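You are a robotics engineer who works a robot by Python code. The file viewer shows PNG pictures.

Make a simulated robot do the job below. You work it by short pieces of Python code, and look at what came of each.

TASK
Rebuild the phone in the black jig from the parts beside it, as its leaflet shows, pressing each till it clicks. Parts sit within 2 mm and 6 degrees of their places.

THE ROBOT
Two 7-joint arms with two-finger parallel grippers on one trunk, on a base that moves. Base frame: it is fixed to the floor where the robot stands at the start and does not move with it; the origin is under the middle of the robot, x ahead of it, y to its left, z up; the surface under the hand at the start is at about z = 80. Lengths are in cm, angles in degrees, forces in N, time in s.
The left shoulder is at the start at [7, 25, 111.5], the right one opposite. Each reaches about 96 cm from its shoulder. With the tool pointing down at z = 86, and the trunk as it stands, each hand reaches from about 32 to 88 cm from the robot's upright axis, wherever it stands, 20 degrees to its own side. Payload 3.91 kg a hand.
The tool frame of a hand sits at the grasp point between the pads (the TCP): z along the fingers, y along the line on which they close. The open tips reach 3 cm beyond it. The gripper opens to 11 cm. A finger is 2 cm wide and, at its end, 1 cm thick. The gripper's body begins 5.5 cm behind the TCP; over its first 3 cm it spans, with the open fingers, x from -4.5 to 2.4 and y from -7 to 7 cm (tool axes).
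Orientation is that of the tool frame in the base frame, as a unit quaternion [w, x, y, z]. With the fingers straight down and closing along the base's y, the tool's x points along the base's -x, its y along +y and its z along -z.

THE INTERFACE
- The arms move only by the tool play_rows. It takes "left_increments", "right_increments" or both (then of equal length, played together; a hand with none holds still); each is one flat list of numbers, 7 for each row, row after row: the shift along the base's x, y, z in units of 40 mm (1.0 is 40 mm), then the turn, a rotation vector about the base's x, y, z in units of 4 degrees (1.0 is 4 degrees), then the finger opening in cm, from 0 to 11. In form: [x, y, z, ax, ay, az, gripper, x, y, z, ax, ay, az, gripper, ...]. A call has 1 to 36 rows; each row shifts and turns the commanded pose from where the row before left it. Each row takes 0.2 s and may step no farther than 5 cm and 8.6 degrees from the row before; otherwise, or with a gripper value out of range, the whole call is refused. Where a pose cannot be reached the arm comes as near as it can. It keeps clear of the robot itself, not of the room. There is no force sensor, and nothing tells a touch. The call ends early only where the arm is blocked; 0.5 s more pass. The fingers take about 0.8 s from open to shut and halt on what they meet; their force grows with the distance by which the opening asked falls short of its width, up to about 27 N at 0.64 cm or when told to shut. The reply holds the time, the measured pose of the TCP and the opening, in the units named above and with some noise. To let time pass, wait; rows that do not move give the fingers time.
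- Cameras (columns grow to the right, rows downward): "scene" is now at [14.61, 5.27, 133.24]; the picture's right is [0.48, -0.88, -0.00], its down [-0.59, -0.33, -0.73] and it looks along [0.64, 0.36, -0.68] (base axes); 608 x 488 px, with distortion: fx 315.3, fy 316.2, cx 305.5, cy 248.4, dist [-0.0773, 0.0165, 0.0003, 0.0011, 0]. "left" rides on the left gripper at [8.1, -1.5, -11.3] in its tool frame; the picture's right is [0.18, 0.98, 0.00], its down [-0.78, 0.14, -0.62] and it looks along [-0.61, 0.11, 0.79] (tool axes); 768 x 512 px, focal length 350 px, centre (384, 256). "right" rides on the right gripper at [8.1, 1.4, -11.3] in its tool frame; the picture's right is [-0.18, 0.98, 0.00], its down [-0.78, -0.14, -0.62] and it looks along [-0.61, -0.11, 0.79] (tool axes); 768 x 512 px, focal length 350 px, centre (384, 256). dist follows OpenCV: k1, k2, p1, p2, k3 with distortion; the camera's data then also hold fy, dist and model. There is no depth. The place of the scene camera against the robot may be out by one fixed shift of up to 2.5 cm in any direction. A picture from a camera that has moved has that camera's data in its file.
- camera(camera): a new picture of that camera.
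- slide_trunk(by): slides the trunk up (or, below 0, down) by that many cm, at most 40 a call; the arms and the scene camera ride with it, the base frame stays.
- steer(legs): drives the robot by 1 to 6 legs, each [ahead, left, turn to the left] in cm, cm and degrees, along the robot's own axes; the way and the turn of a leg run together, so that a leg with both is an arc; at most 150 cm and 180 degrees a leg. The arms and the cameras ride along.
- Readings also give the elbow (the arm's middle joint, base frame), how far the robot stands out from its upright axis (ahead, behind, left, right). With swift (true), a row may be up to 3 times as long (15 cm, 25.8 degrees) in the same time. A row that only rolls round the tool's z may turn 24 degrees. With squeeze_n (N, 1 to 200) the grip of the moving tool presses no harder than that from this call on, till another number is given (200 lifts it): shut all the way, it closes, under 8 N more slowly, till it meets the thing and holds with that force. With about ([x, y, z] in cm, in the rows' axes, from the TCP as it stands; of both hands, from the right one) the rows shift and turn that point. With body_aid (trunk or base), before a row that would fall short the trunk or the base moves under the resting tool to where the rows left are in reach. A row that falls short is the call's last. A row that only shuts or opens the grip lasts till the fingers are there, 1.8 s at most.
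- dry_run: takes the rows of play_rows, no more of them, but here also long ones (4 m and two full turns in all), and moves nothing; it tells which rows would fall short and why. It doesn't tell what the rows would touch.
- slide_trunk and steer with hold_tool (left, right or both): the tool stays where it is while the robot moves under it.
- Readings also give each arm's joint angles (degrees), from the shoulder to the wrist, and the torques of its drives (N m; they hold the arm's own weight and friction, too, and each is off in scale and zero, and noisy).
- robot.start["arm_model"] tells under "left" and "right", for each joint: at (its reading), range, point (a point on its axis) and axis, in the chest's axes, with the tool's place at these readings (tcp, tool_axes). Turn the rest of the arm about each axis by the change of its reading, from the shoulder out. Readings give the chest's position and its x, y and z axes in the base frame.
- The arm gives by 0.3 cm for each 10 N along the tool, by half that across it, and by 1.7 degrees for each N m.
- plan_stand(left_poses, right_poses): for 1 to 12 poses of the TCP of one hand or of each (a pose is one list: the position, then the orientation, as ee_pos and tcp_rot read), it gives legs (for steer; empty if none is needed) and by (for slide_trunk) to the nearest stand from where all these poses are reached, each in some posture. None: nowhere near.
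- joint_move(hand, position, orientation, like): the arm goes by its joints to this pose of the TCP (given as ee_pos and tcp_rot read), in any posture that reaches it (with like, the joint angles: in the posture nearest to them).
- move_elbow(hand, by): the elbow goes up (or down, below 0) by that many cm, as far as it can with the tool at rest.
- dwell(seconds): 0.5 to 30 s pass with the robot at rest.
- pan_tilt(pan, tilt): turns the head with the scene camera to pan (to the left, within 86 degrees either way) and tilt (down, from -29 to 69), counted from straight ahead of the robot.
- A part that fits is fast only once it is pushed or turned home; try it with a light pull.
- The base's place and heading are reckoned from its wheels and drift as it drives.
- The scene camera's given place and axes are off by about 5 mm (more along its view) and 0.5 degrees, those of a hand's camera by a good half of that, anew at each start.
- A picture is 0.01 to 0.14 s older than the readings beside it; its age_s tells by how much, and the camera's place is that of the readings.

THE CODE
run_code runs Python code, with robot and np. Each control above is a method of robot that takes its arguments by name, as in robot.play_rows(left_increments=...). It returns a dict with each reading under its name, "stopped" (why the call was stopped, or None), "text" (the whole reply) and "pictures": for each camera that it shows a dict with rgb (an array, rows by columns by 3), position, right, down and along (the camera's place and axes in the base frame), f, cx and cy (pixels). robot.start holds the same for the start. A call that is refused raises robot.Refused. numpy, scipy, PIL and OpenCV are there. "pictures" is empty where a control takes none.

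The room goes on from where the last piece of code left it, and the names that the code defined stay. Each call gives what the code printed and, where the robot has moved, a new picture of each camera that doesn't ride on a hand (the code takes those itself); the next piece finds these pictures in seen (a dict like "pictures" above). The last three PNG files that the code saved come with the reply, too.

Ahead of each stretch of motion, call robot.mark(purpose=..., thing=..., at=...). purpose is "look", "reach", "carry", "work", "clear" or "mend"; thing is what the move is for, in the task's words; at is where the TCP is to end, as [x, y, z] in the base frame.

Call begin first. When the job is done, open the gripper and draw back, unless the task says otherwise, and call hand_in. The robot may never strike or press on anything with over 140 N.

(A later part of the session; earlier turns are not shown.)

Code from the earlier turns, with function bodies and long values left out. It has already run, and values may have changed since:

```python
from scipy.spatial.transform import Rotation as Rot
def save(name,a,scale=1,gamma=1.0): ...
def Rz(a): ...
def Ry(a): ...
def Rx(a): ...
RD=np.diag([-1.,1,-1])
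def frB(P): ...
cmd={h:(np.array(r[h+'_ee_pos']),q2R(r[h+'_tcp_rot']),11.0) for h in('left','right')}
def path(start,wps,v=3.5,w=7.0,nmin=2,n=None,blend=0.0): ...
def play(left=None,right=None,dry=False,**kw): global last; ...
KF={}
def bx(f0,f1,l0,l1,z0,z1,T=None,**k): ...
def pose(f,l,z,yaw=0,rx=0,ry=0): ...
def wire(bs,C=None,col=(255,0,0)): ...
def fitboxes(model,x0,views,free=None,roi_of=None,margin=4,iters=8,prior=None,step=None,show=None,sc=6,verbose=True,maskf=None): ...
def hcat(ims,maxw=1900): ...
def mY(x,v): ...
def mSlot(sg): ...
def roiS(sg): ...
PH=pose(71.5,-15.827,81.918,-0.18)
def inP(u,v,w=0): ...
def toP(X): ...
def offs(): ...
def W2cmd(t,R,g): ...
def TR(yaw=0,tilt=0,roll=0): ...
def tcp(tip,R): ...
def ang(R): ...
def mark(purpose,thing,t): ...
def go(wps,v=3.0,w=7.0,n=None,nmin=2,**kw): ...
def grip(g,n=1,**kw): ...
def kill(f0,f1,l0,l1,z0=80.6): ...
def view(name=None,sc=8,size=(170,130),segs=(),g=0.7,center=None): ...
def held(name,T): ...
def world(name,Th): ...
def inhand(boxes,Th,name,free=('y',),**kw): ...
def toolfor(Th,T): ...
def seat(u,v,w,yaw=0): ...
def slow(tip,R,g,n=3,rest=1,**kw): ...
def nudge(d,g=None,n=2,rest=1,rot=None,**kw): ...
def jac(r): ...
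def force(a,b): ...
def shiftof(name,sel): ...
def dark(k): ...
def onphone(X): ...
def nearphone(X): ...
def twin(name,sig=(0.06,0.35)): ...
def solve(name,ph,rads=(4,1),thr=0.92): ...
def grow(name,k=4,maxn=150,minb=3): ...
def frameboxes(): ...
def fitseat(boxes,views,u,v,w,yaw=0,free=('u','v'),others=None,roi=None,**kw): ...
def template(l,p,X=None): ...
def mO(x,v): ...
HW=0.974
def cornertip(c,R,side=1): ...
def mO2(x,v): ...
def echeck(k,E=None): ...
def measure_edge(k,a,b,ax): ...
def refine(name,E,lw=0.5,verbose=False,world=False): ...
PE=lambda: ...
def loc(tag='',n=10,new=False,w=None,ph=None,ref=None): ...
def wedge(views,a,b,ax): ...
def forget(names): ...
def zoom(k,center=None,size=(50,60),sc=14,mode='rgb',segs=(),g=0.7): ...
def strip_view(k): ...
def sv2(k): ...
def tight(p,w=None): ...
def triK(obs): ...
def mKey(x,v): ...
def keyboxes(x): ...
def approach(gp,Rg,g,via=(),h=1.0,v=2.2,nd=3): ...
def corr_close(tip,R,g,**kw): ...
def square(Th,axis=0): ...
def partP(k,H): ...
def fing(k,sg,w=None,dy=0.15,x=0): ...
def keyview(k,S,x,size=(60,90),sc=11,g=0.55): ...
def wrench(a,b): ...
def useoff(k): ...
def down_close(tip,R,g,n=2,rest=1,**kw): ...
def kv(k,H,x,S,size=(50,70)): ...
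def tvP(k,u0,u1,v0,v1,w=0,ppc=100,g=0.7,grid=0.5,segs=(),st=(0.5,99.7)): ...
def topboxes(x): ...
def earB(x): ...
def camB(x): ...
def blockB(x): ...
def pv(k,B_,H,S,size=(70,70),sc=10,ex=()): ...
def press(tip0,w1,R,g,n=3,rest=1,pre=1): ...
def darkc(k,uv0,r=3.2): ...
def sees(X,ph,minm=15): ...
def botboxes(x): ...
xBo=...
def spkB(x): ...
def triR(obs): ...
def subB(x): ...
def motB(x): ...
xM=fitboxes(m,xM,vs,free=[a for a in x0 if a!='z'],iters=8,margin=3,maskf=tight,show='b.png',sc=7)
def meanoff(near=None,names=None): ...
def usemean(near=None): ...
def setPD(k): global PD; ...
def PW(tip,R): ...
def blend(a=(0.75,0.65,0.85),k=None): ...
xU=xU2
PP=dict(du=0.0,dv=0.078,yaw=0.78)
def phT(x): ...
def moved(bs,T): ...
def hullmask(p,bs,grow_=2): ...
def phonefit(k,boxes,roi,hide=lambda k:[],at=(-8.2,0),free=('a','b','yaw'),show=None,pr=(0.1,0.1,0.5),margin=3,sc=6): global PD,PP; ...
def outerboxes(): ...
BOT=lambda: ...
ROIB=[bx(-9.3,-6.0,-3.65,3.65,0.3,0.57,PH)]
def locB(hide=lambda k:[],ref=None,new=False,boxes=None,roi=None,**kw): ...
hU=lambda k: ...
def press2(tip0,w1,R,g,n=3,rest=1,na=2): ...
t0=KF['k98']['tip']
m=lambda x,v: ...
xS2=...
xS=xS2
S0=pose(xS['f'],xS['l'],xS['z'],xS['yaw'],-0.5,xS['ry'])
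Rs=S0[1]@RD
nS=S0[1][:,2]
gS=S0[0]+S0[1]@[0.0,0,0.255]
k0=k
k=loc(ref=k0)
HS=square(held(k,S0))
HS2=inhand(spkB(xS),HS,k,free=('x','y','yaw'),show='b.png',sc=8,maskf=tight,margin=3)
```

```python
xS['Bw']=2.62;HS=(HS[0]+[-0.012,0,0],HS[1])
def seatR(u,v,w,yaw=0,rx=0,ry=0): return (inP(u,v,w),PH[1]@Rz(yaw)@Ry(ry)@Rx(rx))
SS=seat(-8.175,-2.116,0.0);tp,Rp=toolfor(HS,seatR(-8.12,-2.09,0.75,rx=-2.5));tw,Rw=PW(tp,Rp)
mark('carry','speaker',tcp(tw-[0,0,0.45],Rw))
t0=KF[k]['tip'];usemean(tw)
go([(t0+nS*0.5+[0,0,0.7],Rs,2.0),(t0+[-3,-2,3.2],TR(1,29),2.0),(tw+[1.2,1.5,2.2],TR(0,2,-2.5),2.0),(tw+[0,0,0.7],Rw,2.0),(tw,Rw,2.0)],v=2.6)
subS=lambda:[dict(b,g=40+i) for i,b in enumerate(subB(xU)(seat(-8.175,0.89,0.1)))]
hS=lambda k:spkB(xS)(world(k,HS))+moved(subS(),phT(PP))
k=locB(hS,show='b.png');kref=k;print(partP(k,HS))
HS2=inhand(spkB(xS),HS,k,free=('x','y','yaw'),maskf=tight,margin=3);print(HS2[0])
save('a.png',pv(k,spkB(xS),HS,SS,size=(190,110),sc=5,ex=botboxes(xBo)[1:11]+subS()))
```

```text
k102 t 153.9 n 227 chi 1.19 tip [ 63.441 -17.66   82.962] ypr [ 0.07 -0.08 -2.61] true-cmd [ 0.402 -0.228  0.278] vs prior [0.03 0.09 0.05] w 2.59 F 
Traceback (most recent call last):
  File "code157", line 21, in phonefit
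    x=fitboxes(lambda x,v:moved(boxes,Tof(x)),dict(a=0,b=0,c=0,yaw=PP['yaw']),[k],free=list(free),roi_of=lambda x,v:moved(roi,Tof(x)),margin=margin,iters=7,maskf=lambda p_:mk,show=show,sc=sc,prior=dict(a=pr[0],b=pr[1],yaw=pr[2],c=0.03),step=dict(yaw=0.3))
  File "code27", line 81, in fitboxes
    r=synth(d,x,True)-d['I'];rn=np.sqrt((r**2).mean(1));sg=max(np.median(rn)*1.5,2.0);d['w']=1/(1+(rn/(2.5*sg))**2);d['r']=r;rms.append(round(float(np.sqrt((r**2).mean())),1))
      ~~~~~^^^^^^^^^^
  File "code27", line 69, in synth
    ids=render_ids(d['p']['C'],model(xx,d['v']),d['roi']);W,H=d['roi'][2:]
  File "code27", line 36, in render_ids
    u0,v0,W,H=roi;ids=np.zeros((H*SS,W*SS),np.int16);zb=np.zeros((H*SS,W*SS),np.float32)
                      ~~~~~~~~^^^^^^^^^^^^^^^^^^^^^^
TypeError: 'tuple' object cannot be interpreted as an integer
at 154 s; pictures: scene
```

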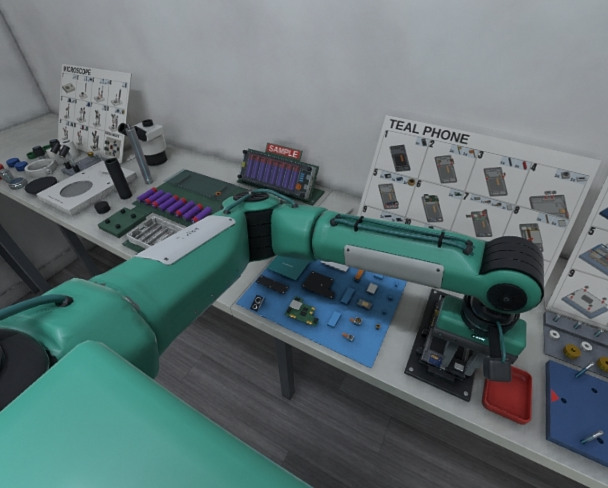

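```python
SSp=SS;SS=4
import types,builtins
used=set()
def names(co):
    s=set(co.co_names)
    for c_ in co.co_consts:
        if isinstance(c_,types.CodeType): s|=names(c_)
    return s
for n_,f_ in list(globals().items()):
    if isinstance(f_,types.FunctionType) and f_.__code__.co_filename.startswith('code'): used|=names(f_.__code__)
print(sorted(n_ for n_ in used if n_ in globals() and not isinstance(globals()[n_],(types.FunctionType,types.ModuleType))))
k=phonefit('k102',BOT(),ROIB,hide=hS,show='b.png',margin=2);kref=k;print(partP(k,HS))
HS2=inhand(spkB(xS),HS,k,free=('x','y','yaw'),maskf=tight,margin=3);print(HS2[0])
save('a.png',pv(k,spkB(xS),HS,SSp,size=(190,110),sc=5,ex=botboxes(xBo)[1:11]+subS()))
```

```text
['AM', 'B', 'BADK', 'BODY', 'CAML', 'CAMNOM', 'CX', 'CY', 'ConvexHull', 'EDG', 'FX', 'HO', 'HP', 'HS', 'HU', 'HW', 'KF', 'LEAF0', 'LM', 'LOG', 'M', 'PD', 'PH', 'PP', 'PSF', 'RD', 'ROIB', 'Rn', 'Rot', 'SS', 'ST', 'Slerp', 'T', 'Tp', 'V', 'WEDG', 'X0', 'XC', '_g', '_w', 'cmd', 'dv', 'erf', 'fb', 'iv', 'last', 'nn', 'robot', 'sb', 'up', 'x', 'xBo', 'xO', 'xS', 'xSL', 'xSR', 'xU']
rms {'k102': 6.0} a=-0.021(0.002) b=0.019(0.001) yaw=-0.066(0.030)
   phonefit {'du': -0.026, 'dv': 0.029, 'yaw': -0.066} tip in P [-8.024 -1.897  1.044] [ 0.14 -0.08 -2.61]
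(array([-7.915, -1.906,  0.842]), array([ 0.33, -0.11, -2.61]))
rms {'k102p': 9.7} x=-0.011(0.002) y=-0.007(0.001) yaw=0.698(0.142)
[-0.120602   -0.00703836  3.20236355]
at 154 s; pictures: b.png, a.png
```

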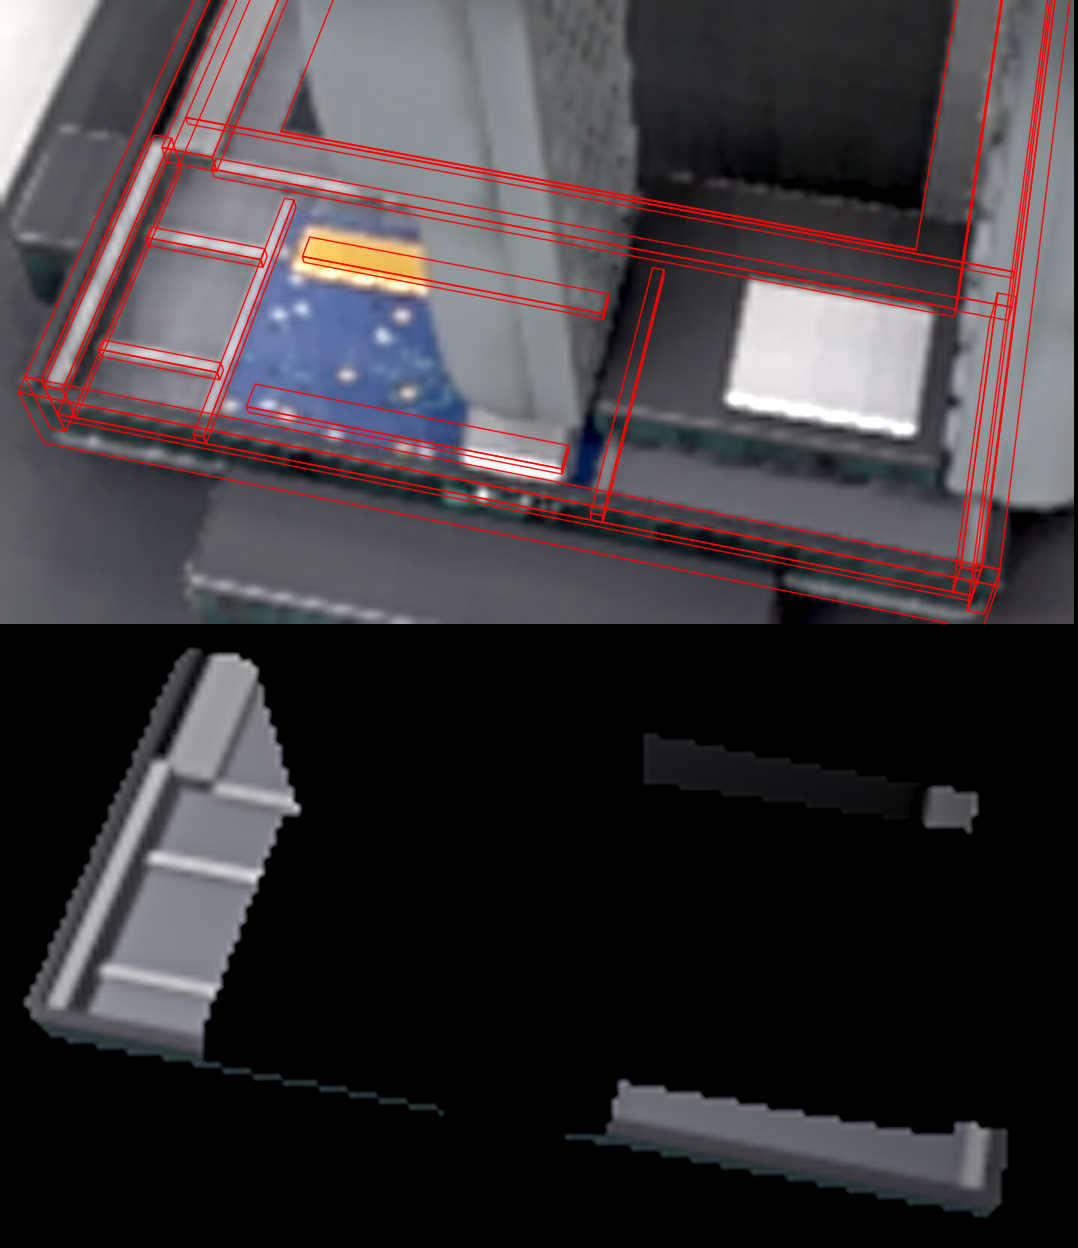

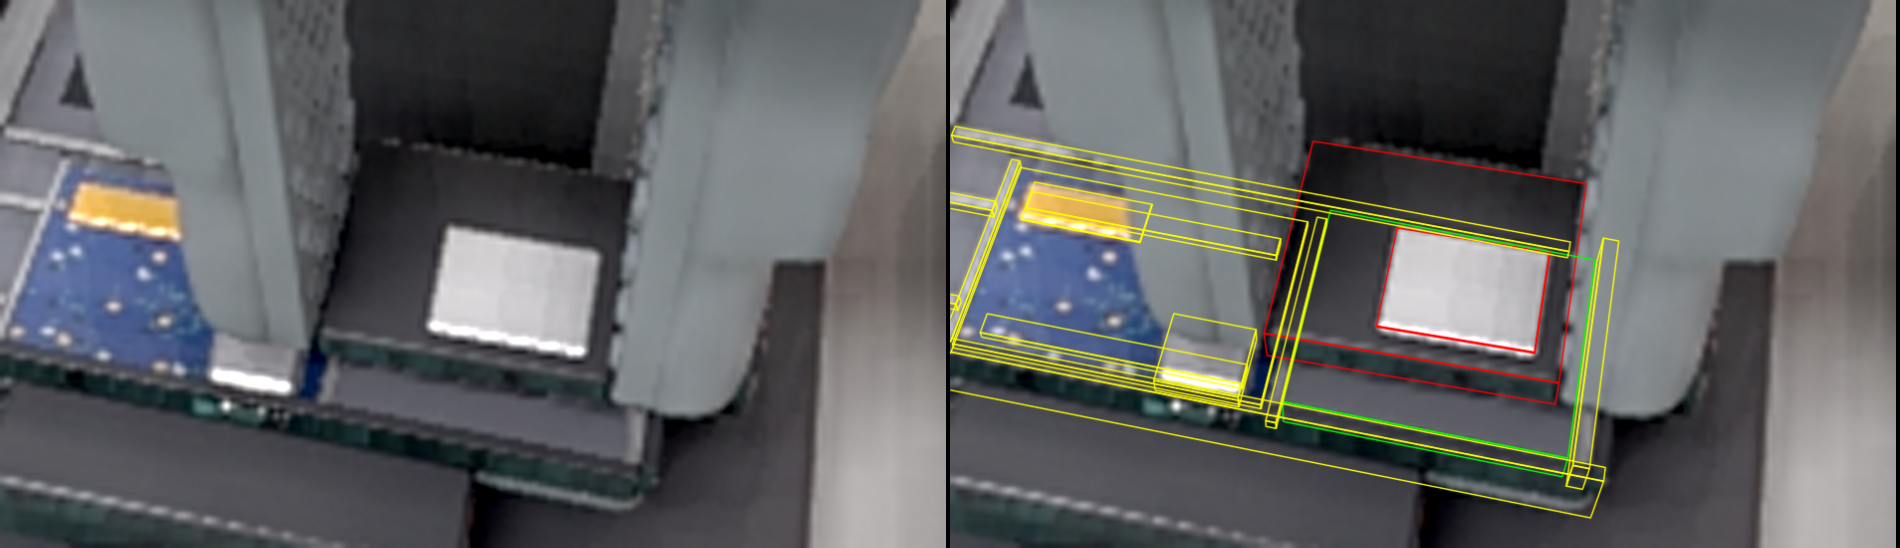

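```python
HS=(np.array([-0.115,0,3.2]),HS[1])
blend()
tp,Rp=toolfor(HS,seatR(-8.11,-2.06,0.48,rx=-0.8))
slow(tp,Rp,2.0,n=2,rest=0)
k=locB(hS,ref=kref);print(partP(k,HS),fing(k,-1,dy=0.3),fing(k,1,x=HW))
save('a.png',pv(k,spkB(xS),HS,SSp,size=(150,100),sc=6,ex=botboxes(xBo)[1:11]))
```

```text
k103 t 154.6 n 202 chi 1.15 tip [ 63.239 -17.863  82.6  ] ypr [-0.24 -0.36 -0.64] true-cmd [ 0.369 -0.347  0.266] vs prior [0.17 0.09 0.01] w 2.59 F [ 0.4 -0.8 -0.5]
rms {'k103': 5.3} a=-0.011(0.002) b=0.005(0.001) yaw=-0.218(0.030)
   phonefit {'du': -0.038, 'dv': 0.012, 'yaw': -0.218} tip in P [-8.209 -2.105  0.682] [-0.02 -0.36 -0.64]
(array([-8.096, -2.107,  0.481]), array([ 0.16,  0.17, -0.64])) [-8.205 -3.7    0.7  ] [-9.188 -0.663  0.672]
at 155 s; pictures: scene, a.png
```

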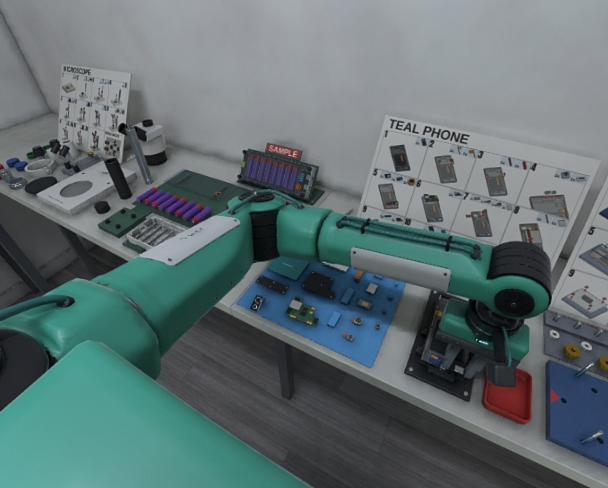

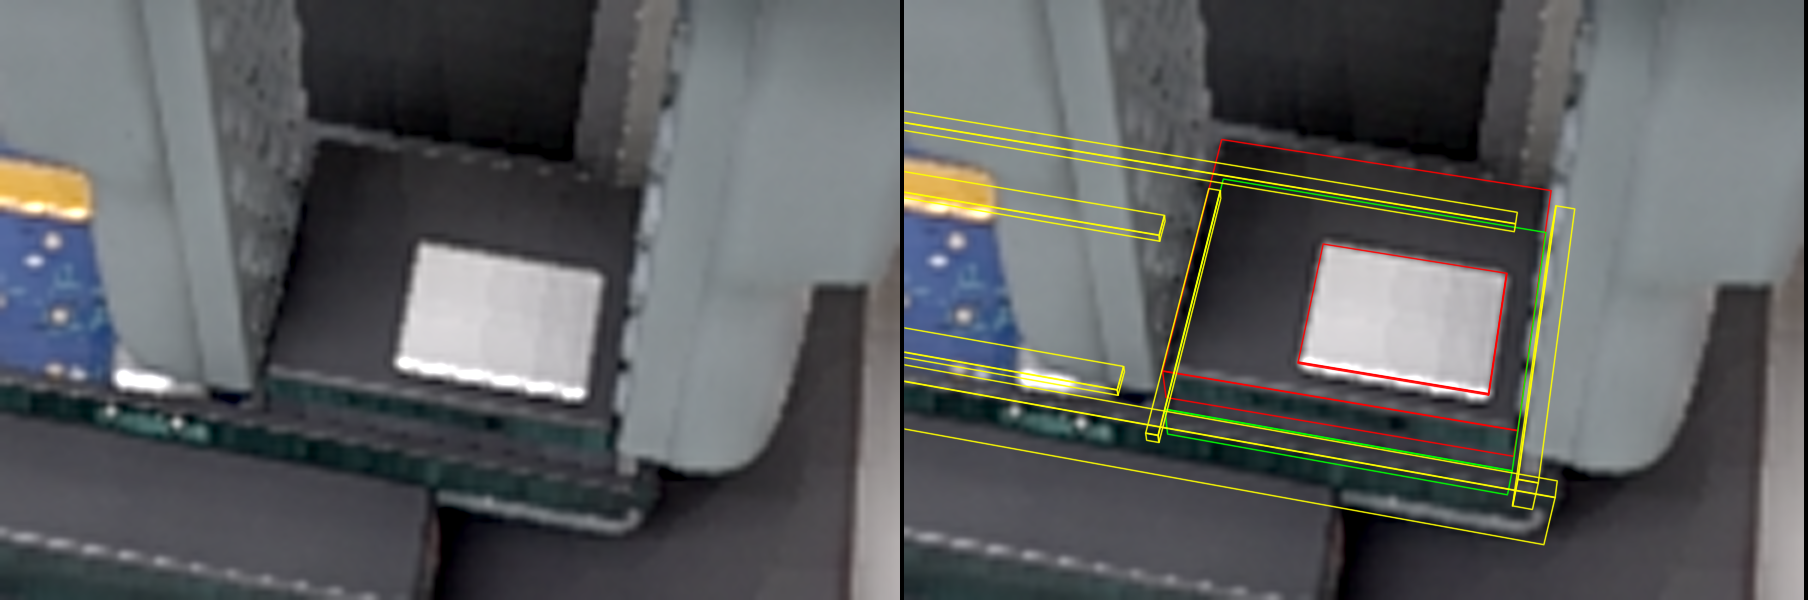

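```python
nudge([-0.045,0.01,-0.115],n=1,rest=0)
k=locB(hS,ref=kref);print(partP(k,HS),fing(k,-1,dy=0.3),fing(k,1,x=HW))
```

```text
k104 t 155.0 n 193 chi 1.03 tip [ 63.148 -17.816  82.519] ypr [-0.21 -0.36 -0.6 ] true-cmd [ 0.323 -0.312  0.301] vs prior [0.1  0.04 0.01] w 2.59 F [ 1.  -0.8 -0.4]
rms {'k104': 5.4} a=0.006(0.002) b=-0.003(0.001) yaw=-0.182(0.035)
   phonefit {'du': -0.032, 'dv': 0.014, 'yaw': -0.182} tip in P [-8.307 -2.056  0.601] [-0.03 -0.36 -0.6 ]
(array([-8.194, -2.058,  0.4  ]), array([ 0.15,  0.17, -0.6 ])) [-8.303 -3.651  0.618] [-9.285 -0.614  0.592]
at 155 s; pictures: scene
```

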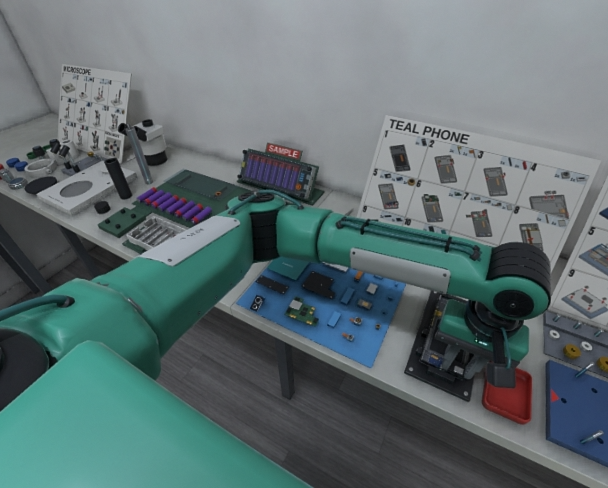

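```python
nudge([0.025,-0.05,-0.035],n=1,rest=0)
k=locB(hS,ref=kref);print(partP(k,HS),fing(k,-1,dy=0.3),fing(k,1,x=HW))
```

```text
k105 t 155.5 n 212 chi 1.13 tip [ 63.145 -17.911  82.517] ypr [-0.19 -0.38 -0.52] true-cmd [ 0.296 -0.361  0.333] vs prior [0.07 0.04 0.01] w 2.6 F [0.4 0.5 2.3]
rms {'k105': 5.7} a=0.005(0.002) b=-0.045(0.001) yaw=-0.004(0.036)
   phonefit {'du': -0.026, 'dv': -0.005, 'yaw': -0.004} tip in P [-8.322 -2.106  0.599] [-0.19 -0.38 -0.52]
(array([-8.208, -2.107,  0.398]), array([-0.01,  0.19, -0.52])) [-8.322 -3.705  0.613] [-9.296 -0.655  0.592]
at 156 s; pictures: scene
```

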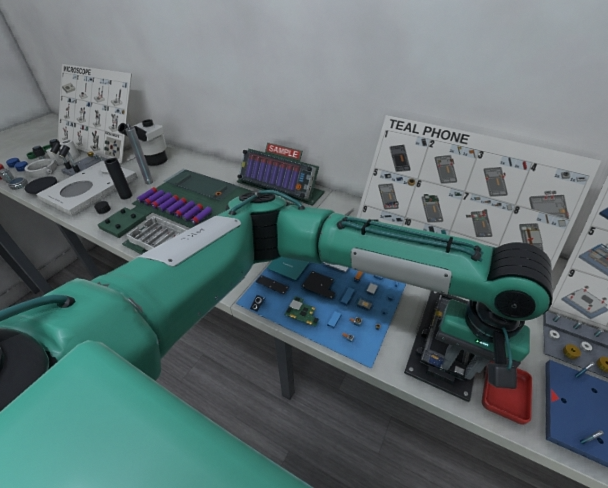

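```python
nudge([0.035,0.0,0.06],n=1,rest=0)
k=locB(hS,ref=kref);print(partP(k,HS),fing(k,-1,dy=0.3),fing(k,1,x=HW))
```

```text
k106 t 155.9 n 209 chi 1.00 tip [ 63.143 -17.919  82.512] ypr [-0.21 -0.39 -0.5 ] true-cmd [ 0.259 -0.37   0.268] vs prior [0.06 0.03 0.01] w 2.6 F [ 0.5 -0.3 -1. ]
rms {'k106': 5.9} a=-0.002(0.002) b=-0.001(0.001) yaw=-0.053(0.037)
   phonefit {'du': -0.028, 'dv': -0.014, 'yaw': -0.053} tip in P [-8.32  -2.112  0.594] [-0.15 -0.39 -0.5 ]
(array([-8.207, -2.113,  0.393]), array([ 0.03,  0.2 , -0.5 ])) [-8.319 -3.712  0.607] [-9.295 -0.662  0.587]
at 156 s; pictures: scene
```

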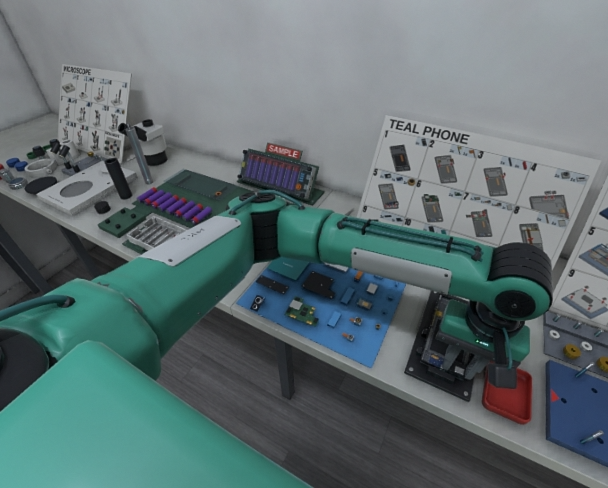

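```python
c=cmd['left'];P2=(c[0]+frB(np.array([0,0,0.02])),c[1],2.95);Rp=TR(-0.18,0,0)
mark('work','speaker',tcp(inP(-8.1,-2.1,0.42),Rp))
P3=W2cmd(tcp(inP(-8.1,-2.0,1.0),Rp),Rp,2.95)
play([P2,P2]+path(P2,[P3],n=2),squeeze_n=200)
hS2=lambda k:moved(spkB(xS)(seat(-8.19,-2.11,0.1))+subS(),phT(PP))
k=locB(hS2,ref=kref);kref=k
e=fitseat(spkB(xS),[k],-8.19,-2.11,0.1,0,free=('u','v','yaw'),others=botboxes(xBo)+subS(),show='b.png',sc=8,maskf=tight,margin=3)
save('a.png',hcat([zoom(k,center=SSp[0],size=(120,90),sc=7),zoom(k,center=SSp[0],size=(120,90),sc=7,segs=wire(spkB(xS)(seat(-8.175,-2.116,0.1)),KF[k]['C'],(0,255,0)))]))
```

```text
k107 t 157.2 n 210 chi 1.02 tip [ 63.325 -17.817  82.909] ypr [-0.2  -0.04 -0.23] true-cmd [ 0.223 -0.368  0.259] vs prior [0.14 0.05 0.09] w 2.99 F [ 0.8 -0.7 -0.8]
rms {'k107': 6.6} a=0.009(0.002) b=0.055(0.001) yaw=-0.163(0.034)
   phonefit {'du': -0.02, 'dv': 0.025, 'yaw': -0.163} tip in P [-8.143 -2.064  0.991] [-0.04 -0.04 -0.23]
rms {'k107p': 6.4} u=-8.137(0.001) v=-2.134(0.001) yaw=0.238(0.083)
at 157 s; pictures: scene, b.png, a.png
```

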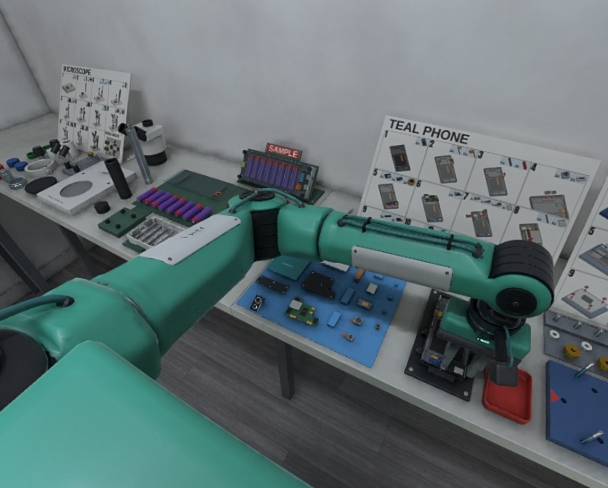

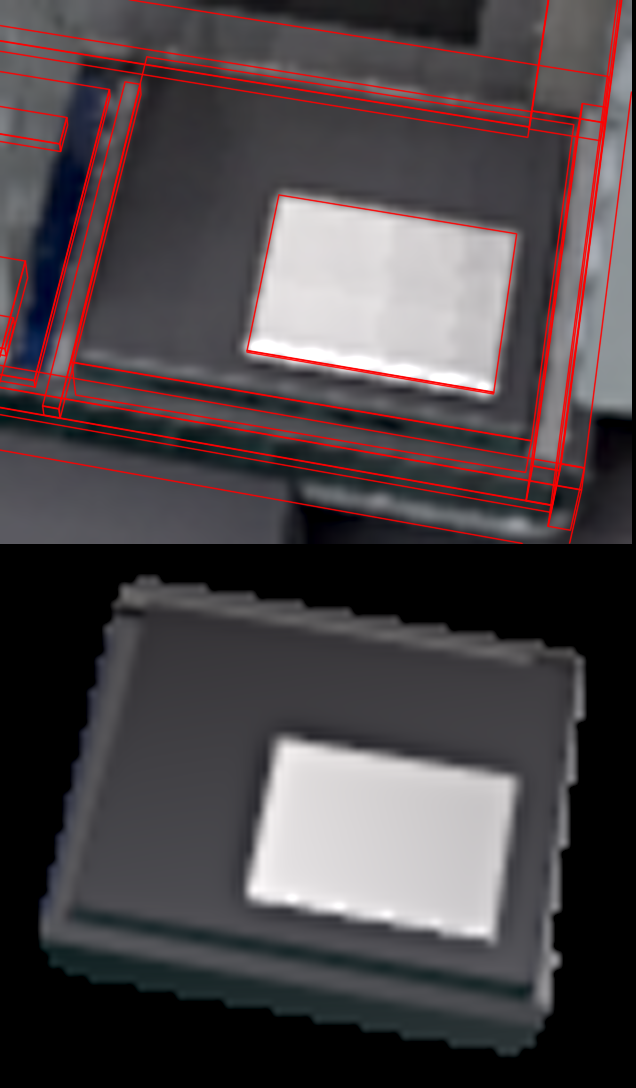

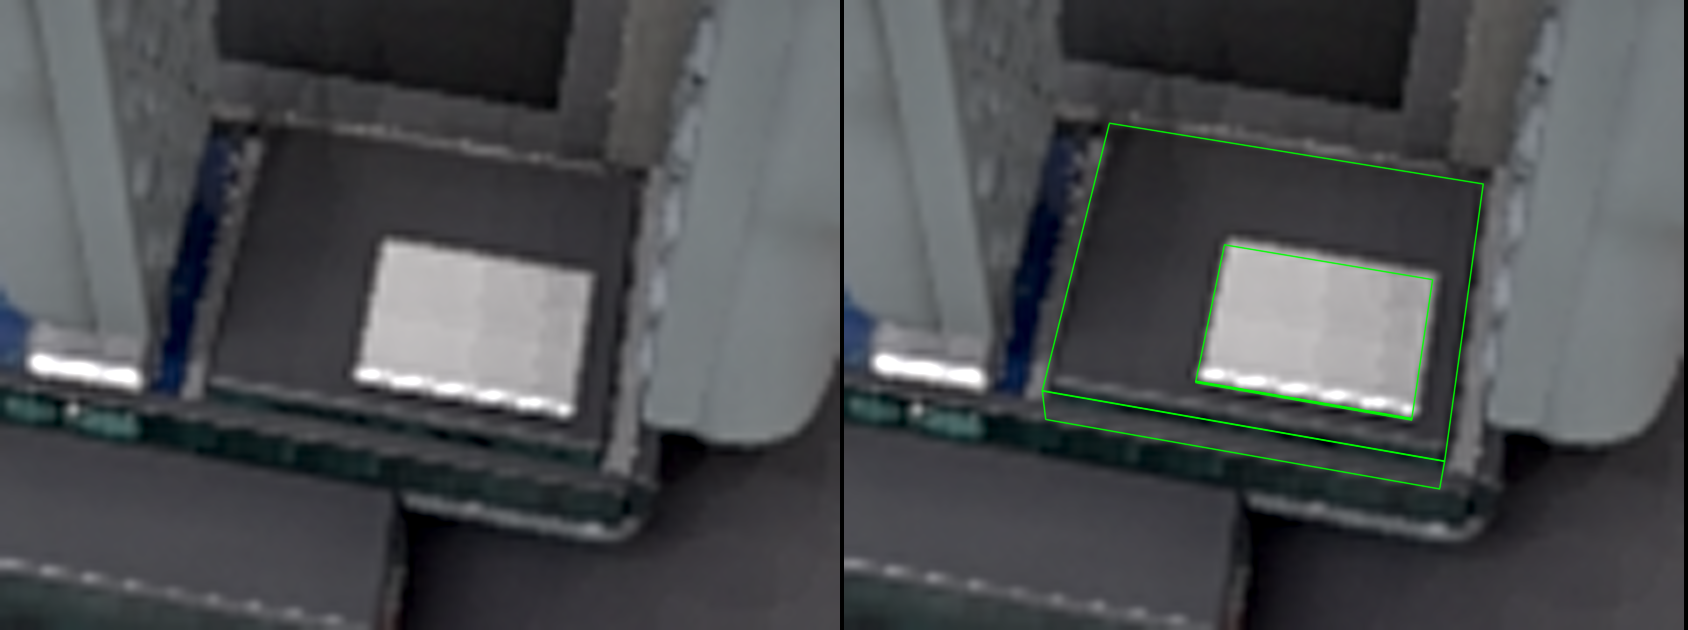

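```python
press2(inP(-8.08,-2.08,0.85),-0.08,Rp,0.2)
k=locB(hS2,ref=kref)
save('a.png',hcat([zoom(k,center=SSp[0],size=(120,90),sc=7),zoom(k,center=SSp[0],size=(120,90),sc=7,segs=wire(spkB(xS)(SSp),KF[k]['C'],(0,255,0)))]))
```

```text
k108 t 158.5 n 203 chi 0.98 tip [ 63.344 -17.913  82.35 ] ypr [-0.48  0.16 -0.13] true-cmd [ 0.171 -0.441  0.772] vs prior [0.11 0.02 0.04] w 0.0 F [ 0.4 -0.9 12. ]
rms {'k108': 5.6} a=-0.003(0.002) b=0.001(0.001) yaw=-0.232(0.032)
   phonefit {'du': -0.023, 'dv': 0.016, 'yaw': -0.232} tip in P [-8.118 -2.16   0.432] [-0.25  0.16 -0.13]
at 159 s; pictures: scene, a.png
```

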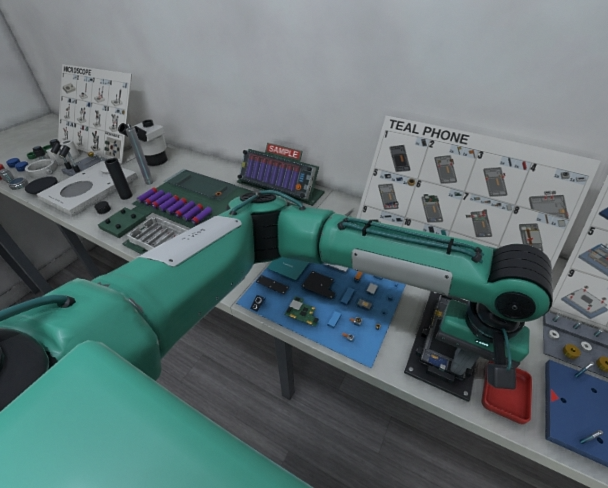

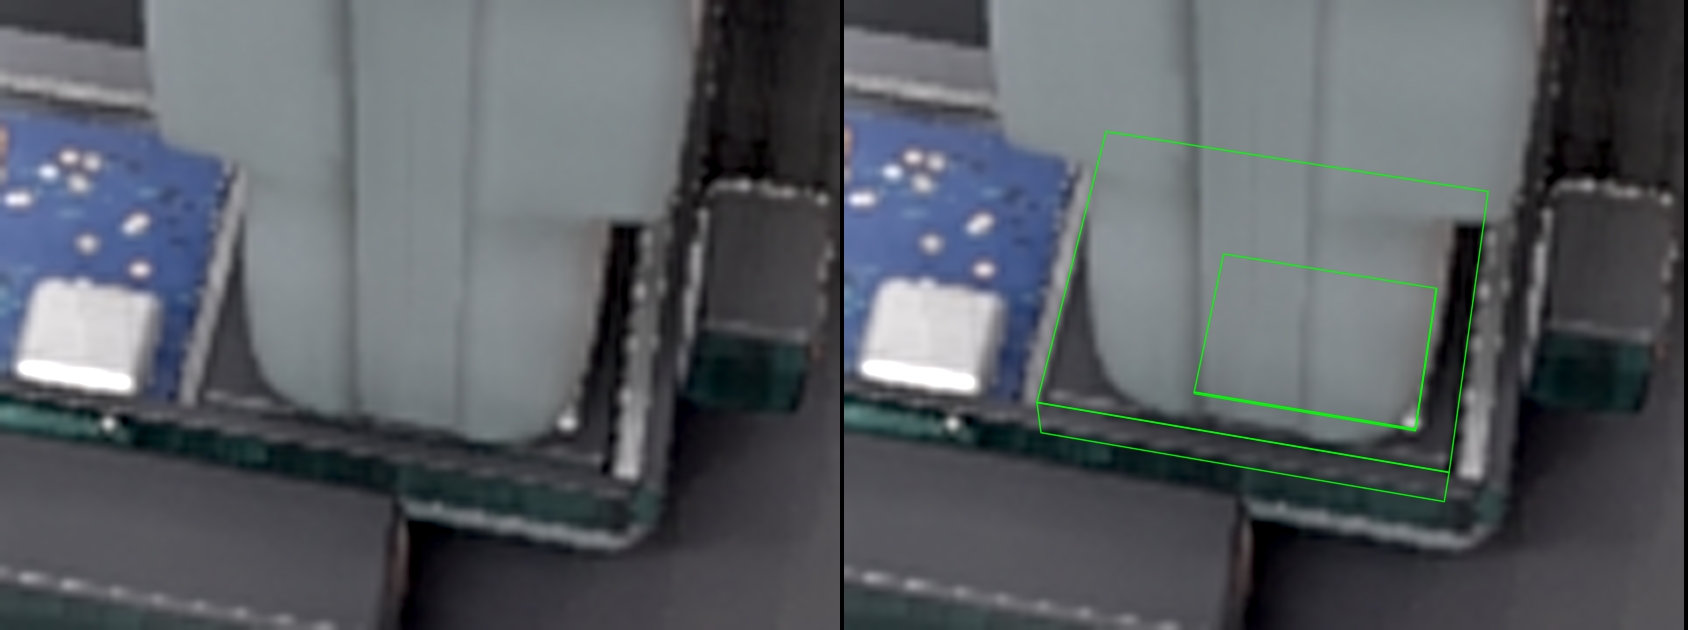

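```python
useoff('k107p')
mark('clear','speaker',tcp(inP(-7.2,-1.2,2.0),Rp))
go([(inP(-8.1,-2.1,1.0),Rp,0.2),(inP(-7.0,-1.4,2.1),Rp,1.5)],n=3)
hS3=lambda k:moved(spkB(xS)(SSp)+subS(),phT(PP))
k=locB(hS3,new=True)
e=fitseat(spkB(xS),[k],-8.17,-2.116,0.0,0,free=('u','v','yaw'),others=botboxes(xBo)+subS(),show='b.png',sc=8,maskf=tight,margin=3)
e2=fitseat(spkB(xS),['k107p'],-8.12,-2.116,0.0,0,free=('u','v','yaw'),others=botboxes(xBo)+subS(),maskf=tight,margin=3)
e3=fitseat(subB(xU),[k],-8.17,0.89,0.1,0,free=('u','v','yaw'),others=botboxes(xBo),maskf=tight,margin=3)
save('a.png',KF[k]['rgb'][::-1,::-1],2,0.8)
```

```text
k109 t 159.7 n 323 chi 1.15 tip [ 64.539 -17.15   83.958] ypr [-0.46 -0.05  0.  ] true-cmd [ 0.294 -0.361  0.199] vs prior [ 0.16  0.07 -0.05] w 1.5 F 
   new landmarks 80 ['k98', 'k93', 'k65', 'k64'] 2669
rms {'k109': 7.1} a=0.004(0.002) b=-0.000(0.001) yaw=-0.183(0.040)
   phonefit {'du': -0.019, 'dv': 0.023, 'yaw': -0.183} tip in P [-6.934 -1.39   2.04 ] [-0.27 -0.05  0.  ]
rms {'k109p': 6.2} u=-8.163(0.001) v=-2.126(0.001) yaw=0.121(0.067)
rms {'k107p': 6.6} u=-8.082(0.001) v=-2.131(0.001) yaw=0.279(0.078)
rms {'k109p': 12.6} u=-8.162(0.003) v=0.905(0.003) yaw=1.149(0.138)
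at 160 s; pictures: scene, b.png, a.png
```

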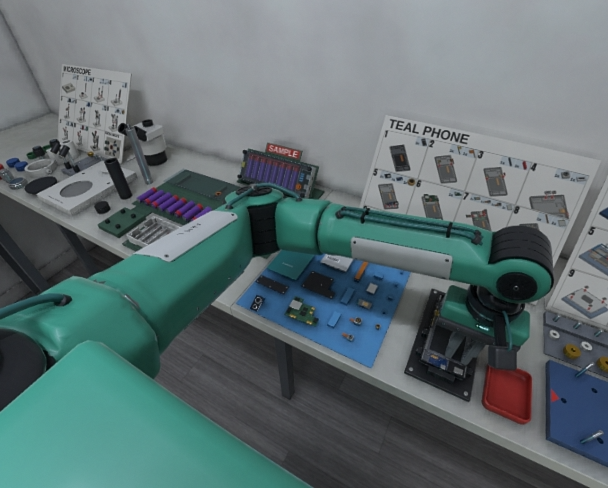

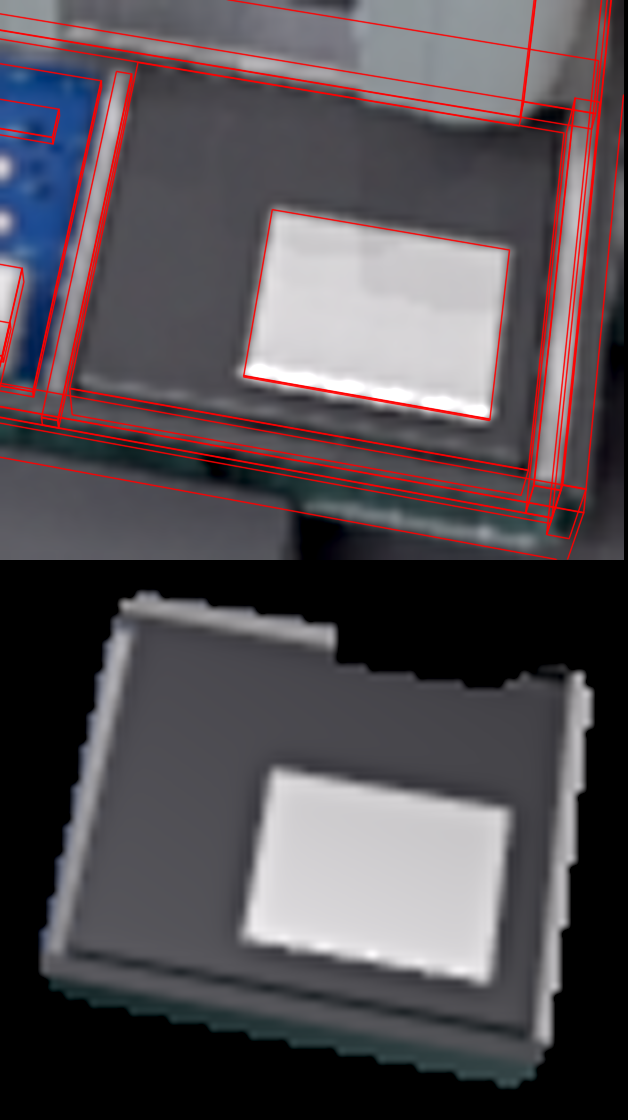

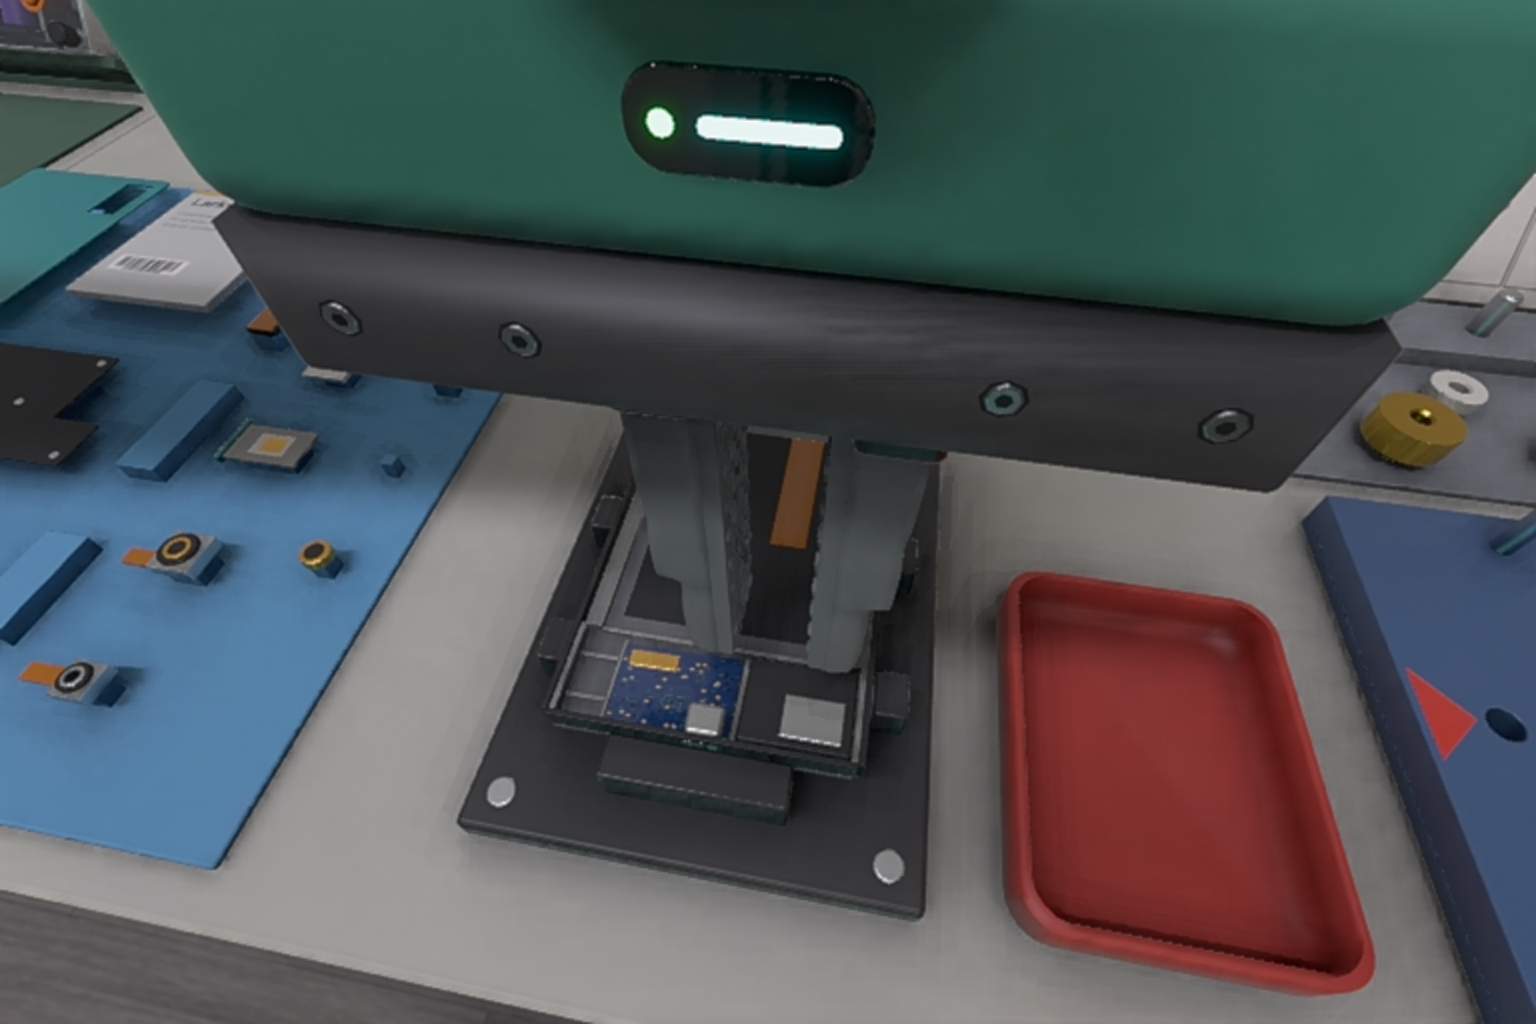

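```python
M0=pose(xM['f'],xM['l'],xM['z']);Rm=TR();gM=M0[0]+[0.3,0,0.17]
usemean(gM);mark('reach','vibration motor',tcp(gM,Rm))
go([(gM+[-0.3,-3.5,2.7],Rm,1.5),(gM+[0,-0.3,1.3],Rm,1.5),(gM+[0,0,0.5],Rm,1.5)],v=2.4)
k=loc(new=True)
m=lambda x,v:motB(x)(pose(x['f'],x['l'],x['z']))+blockB(x)
xM2=fitboxes(m,xM,[k,'k78','k4','k14','k93','k109'],free=['f','l','D','D2','H'],iters=6,margin=3,maskf=tight,show='b.png',sc=7)
save('a.png',KF[k]['rgb'][::-1,::-1],2,0.8)
```

```text
k110 t 161.7 n 113 chi 1.08 tip [66.049 -3.604 81.847] ypr [ 0.05  0.06 -0.2 ] true-cmd [ 0.11  -0.684  0.253] vs prior [ 0.08 -0.02  0.06] w 1.5 F 
   new landmarks 60 ['k83', 'k93', 'k98', 'k109'] 2729
   new landmarks 36 ['k81p', 'k13p', 'k69p', 'k47p'] 2765
rms {'k110': 10.3, 'k78': 11.4, 'k4': 10.2, 'k14': 9.3, 'k93': 10.5, 'k109': 11.1} f=65.874(0.002) l=-3.390(0.001) D=0.878(0.003) D2=0.579(0.003) H=0.313(0.003)
at 162 s; pictures: scene, b.png, a.png
```

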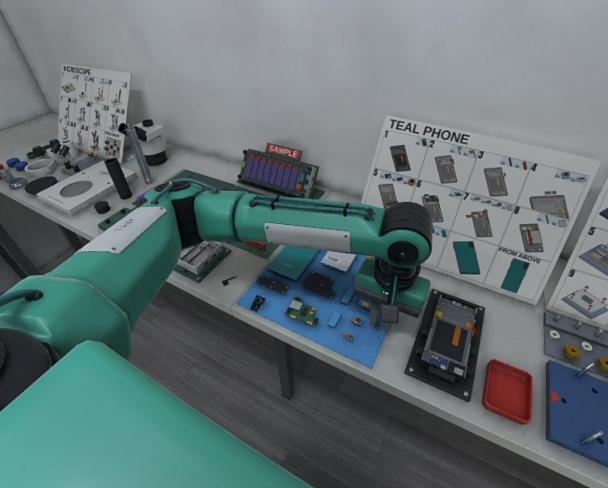

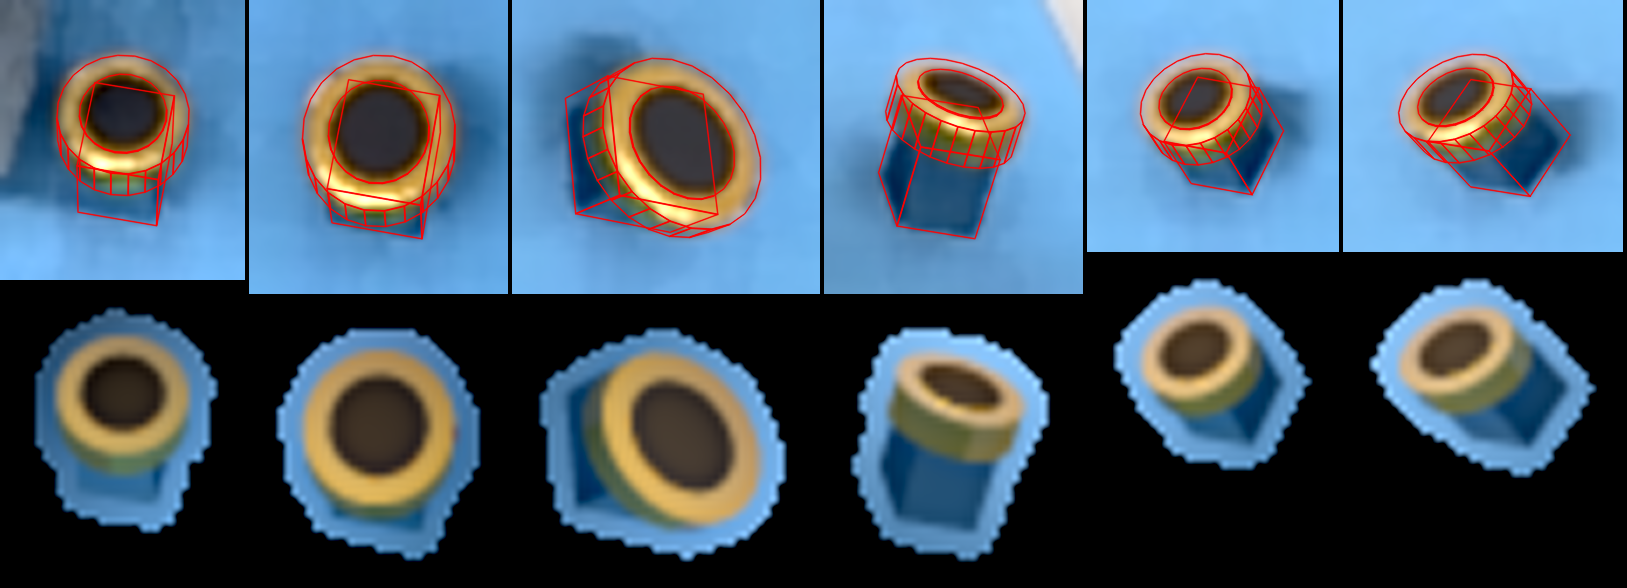

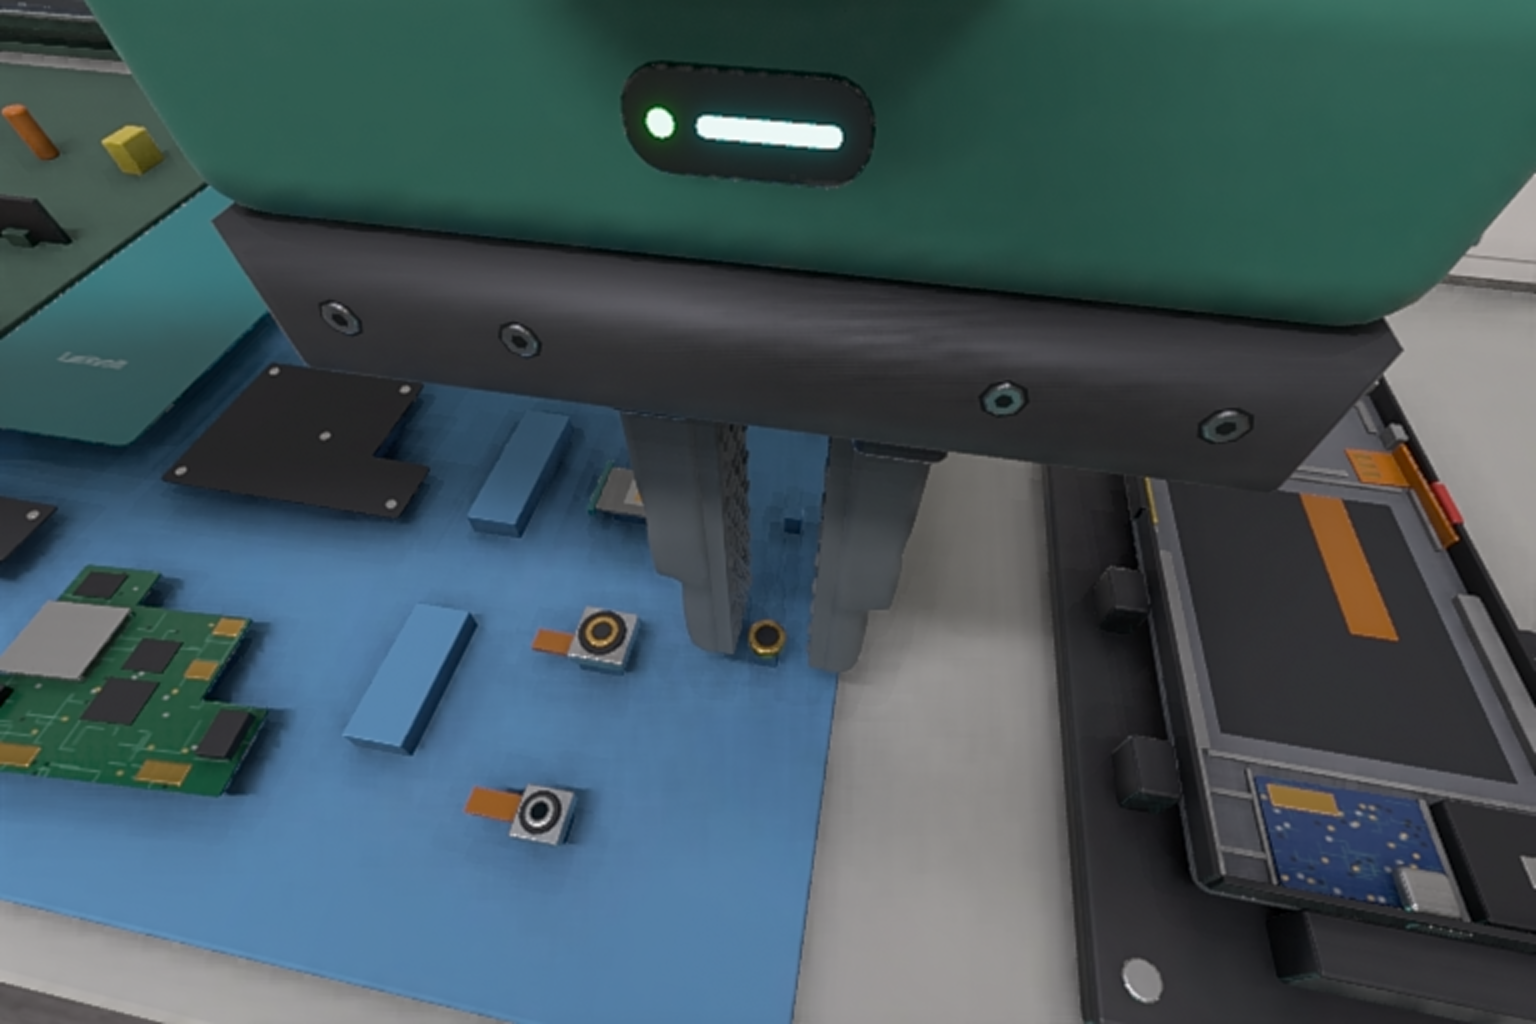

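```python
e3=fitseat(subB(xU),['k109p','k110p'],-8.17,0.89,0.12,0,free=('u','v','w','yaw','rx','ry'),others=botboxes(xBo),maskf=tight,margin=3)
xM=xM2;M0=pose(xM['f'],xM['l'],xM['z']);gM=M0[0]+[0.3,0,0.175]
blend();slow(gM,Rm,1.5,n=2,rest=0)
k=loc();print(held(k,M0)[0])
```

```text
rms {'k109p': 12.7, 'k110p': 10.6} u=-8.165(0.002) v=0.905(0.002) w=0.098(0.003) yaw=0.755(0.077) rx=-0.543(0.102) ry=0.528(0.128)
k111 t 162.5 n 164 chi 0.76 tip [66.187 -3.395 81.218] ypr [0.03 0.02 0.01] true-cmd [ 0.15  -0.624  0.194] vs prior [ 0.12 -0.02  0.03] w 1.5 F 
[0.31267406 0.00514579 3.12800974]
at 163 s; pictures: scene
```

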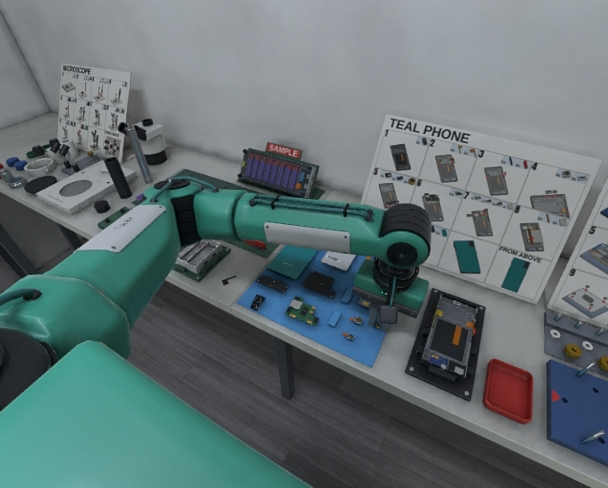

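```python
k0=k
grip(0.3,squeeze_n=12)
kill(65.2,66.6,-4.1,-2.7,81.0)
k=loc(ref=k0)
HM=square(held(k,M0));print(HM[0],held(k,M0)[0])
HM0=inhand(motB(xM),held(k0,M0),k0,free=('x','y'),maskf=tight,margin=3)
HM2=inhand(motB(xM),HM,k,free=('x','y'),show='b.png',sc=12,maskf=tight,margin=3);print(HM2[0])
```

```text
k112 t 163.7 n 156 chi 0.79 tip [66.194 -3.402 81.192] ypr [ 0.04 -0.11  0.16] true-cmd [ 0.165 -0.639  0.168] vs prior [0.1  0.   0.06] w 0.8 F [ 0.8  0.6 -0. ]
[0.32007077 0.         3.10265511] [0.32007077 0.01207563 3.10265511]
rms {'k111': 9.2} x=-0.001(0.004) y=0.004(0.004)
rms {'k112': 17.1} x=0.010(0.005) y=-0.002(0.006)
[ 3.30136795e-01 -2.45459098e-03  3.10265511e+00]
at 164 s; pictures: scene, b.png
```

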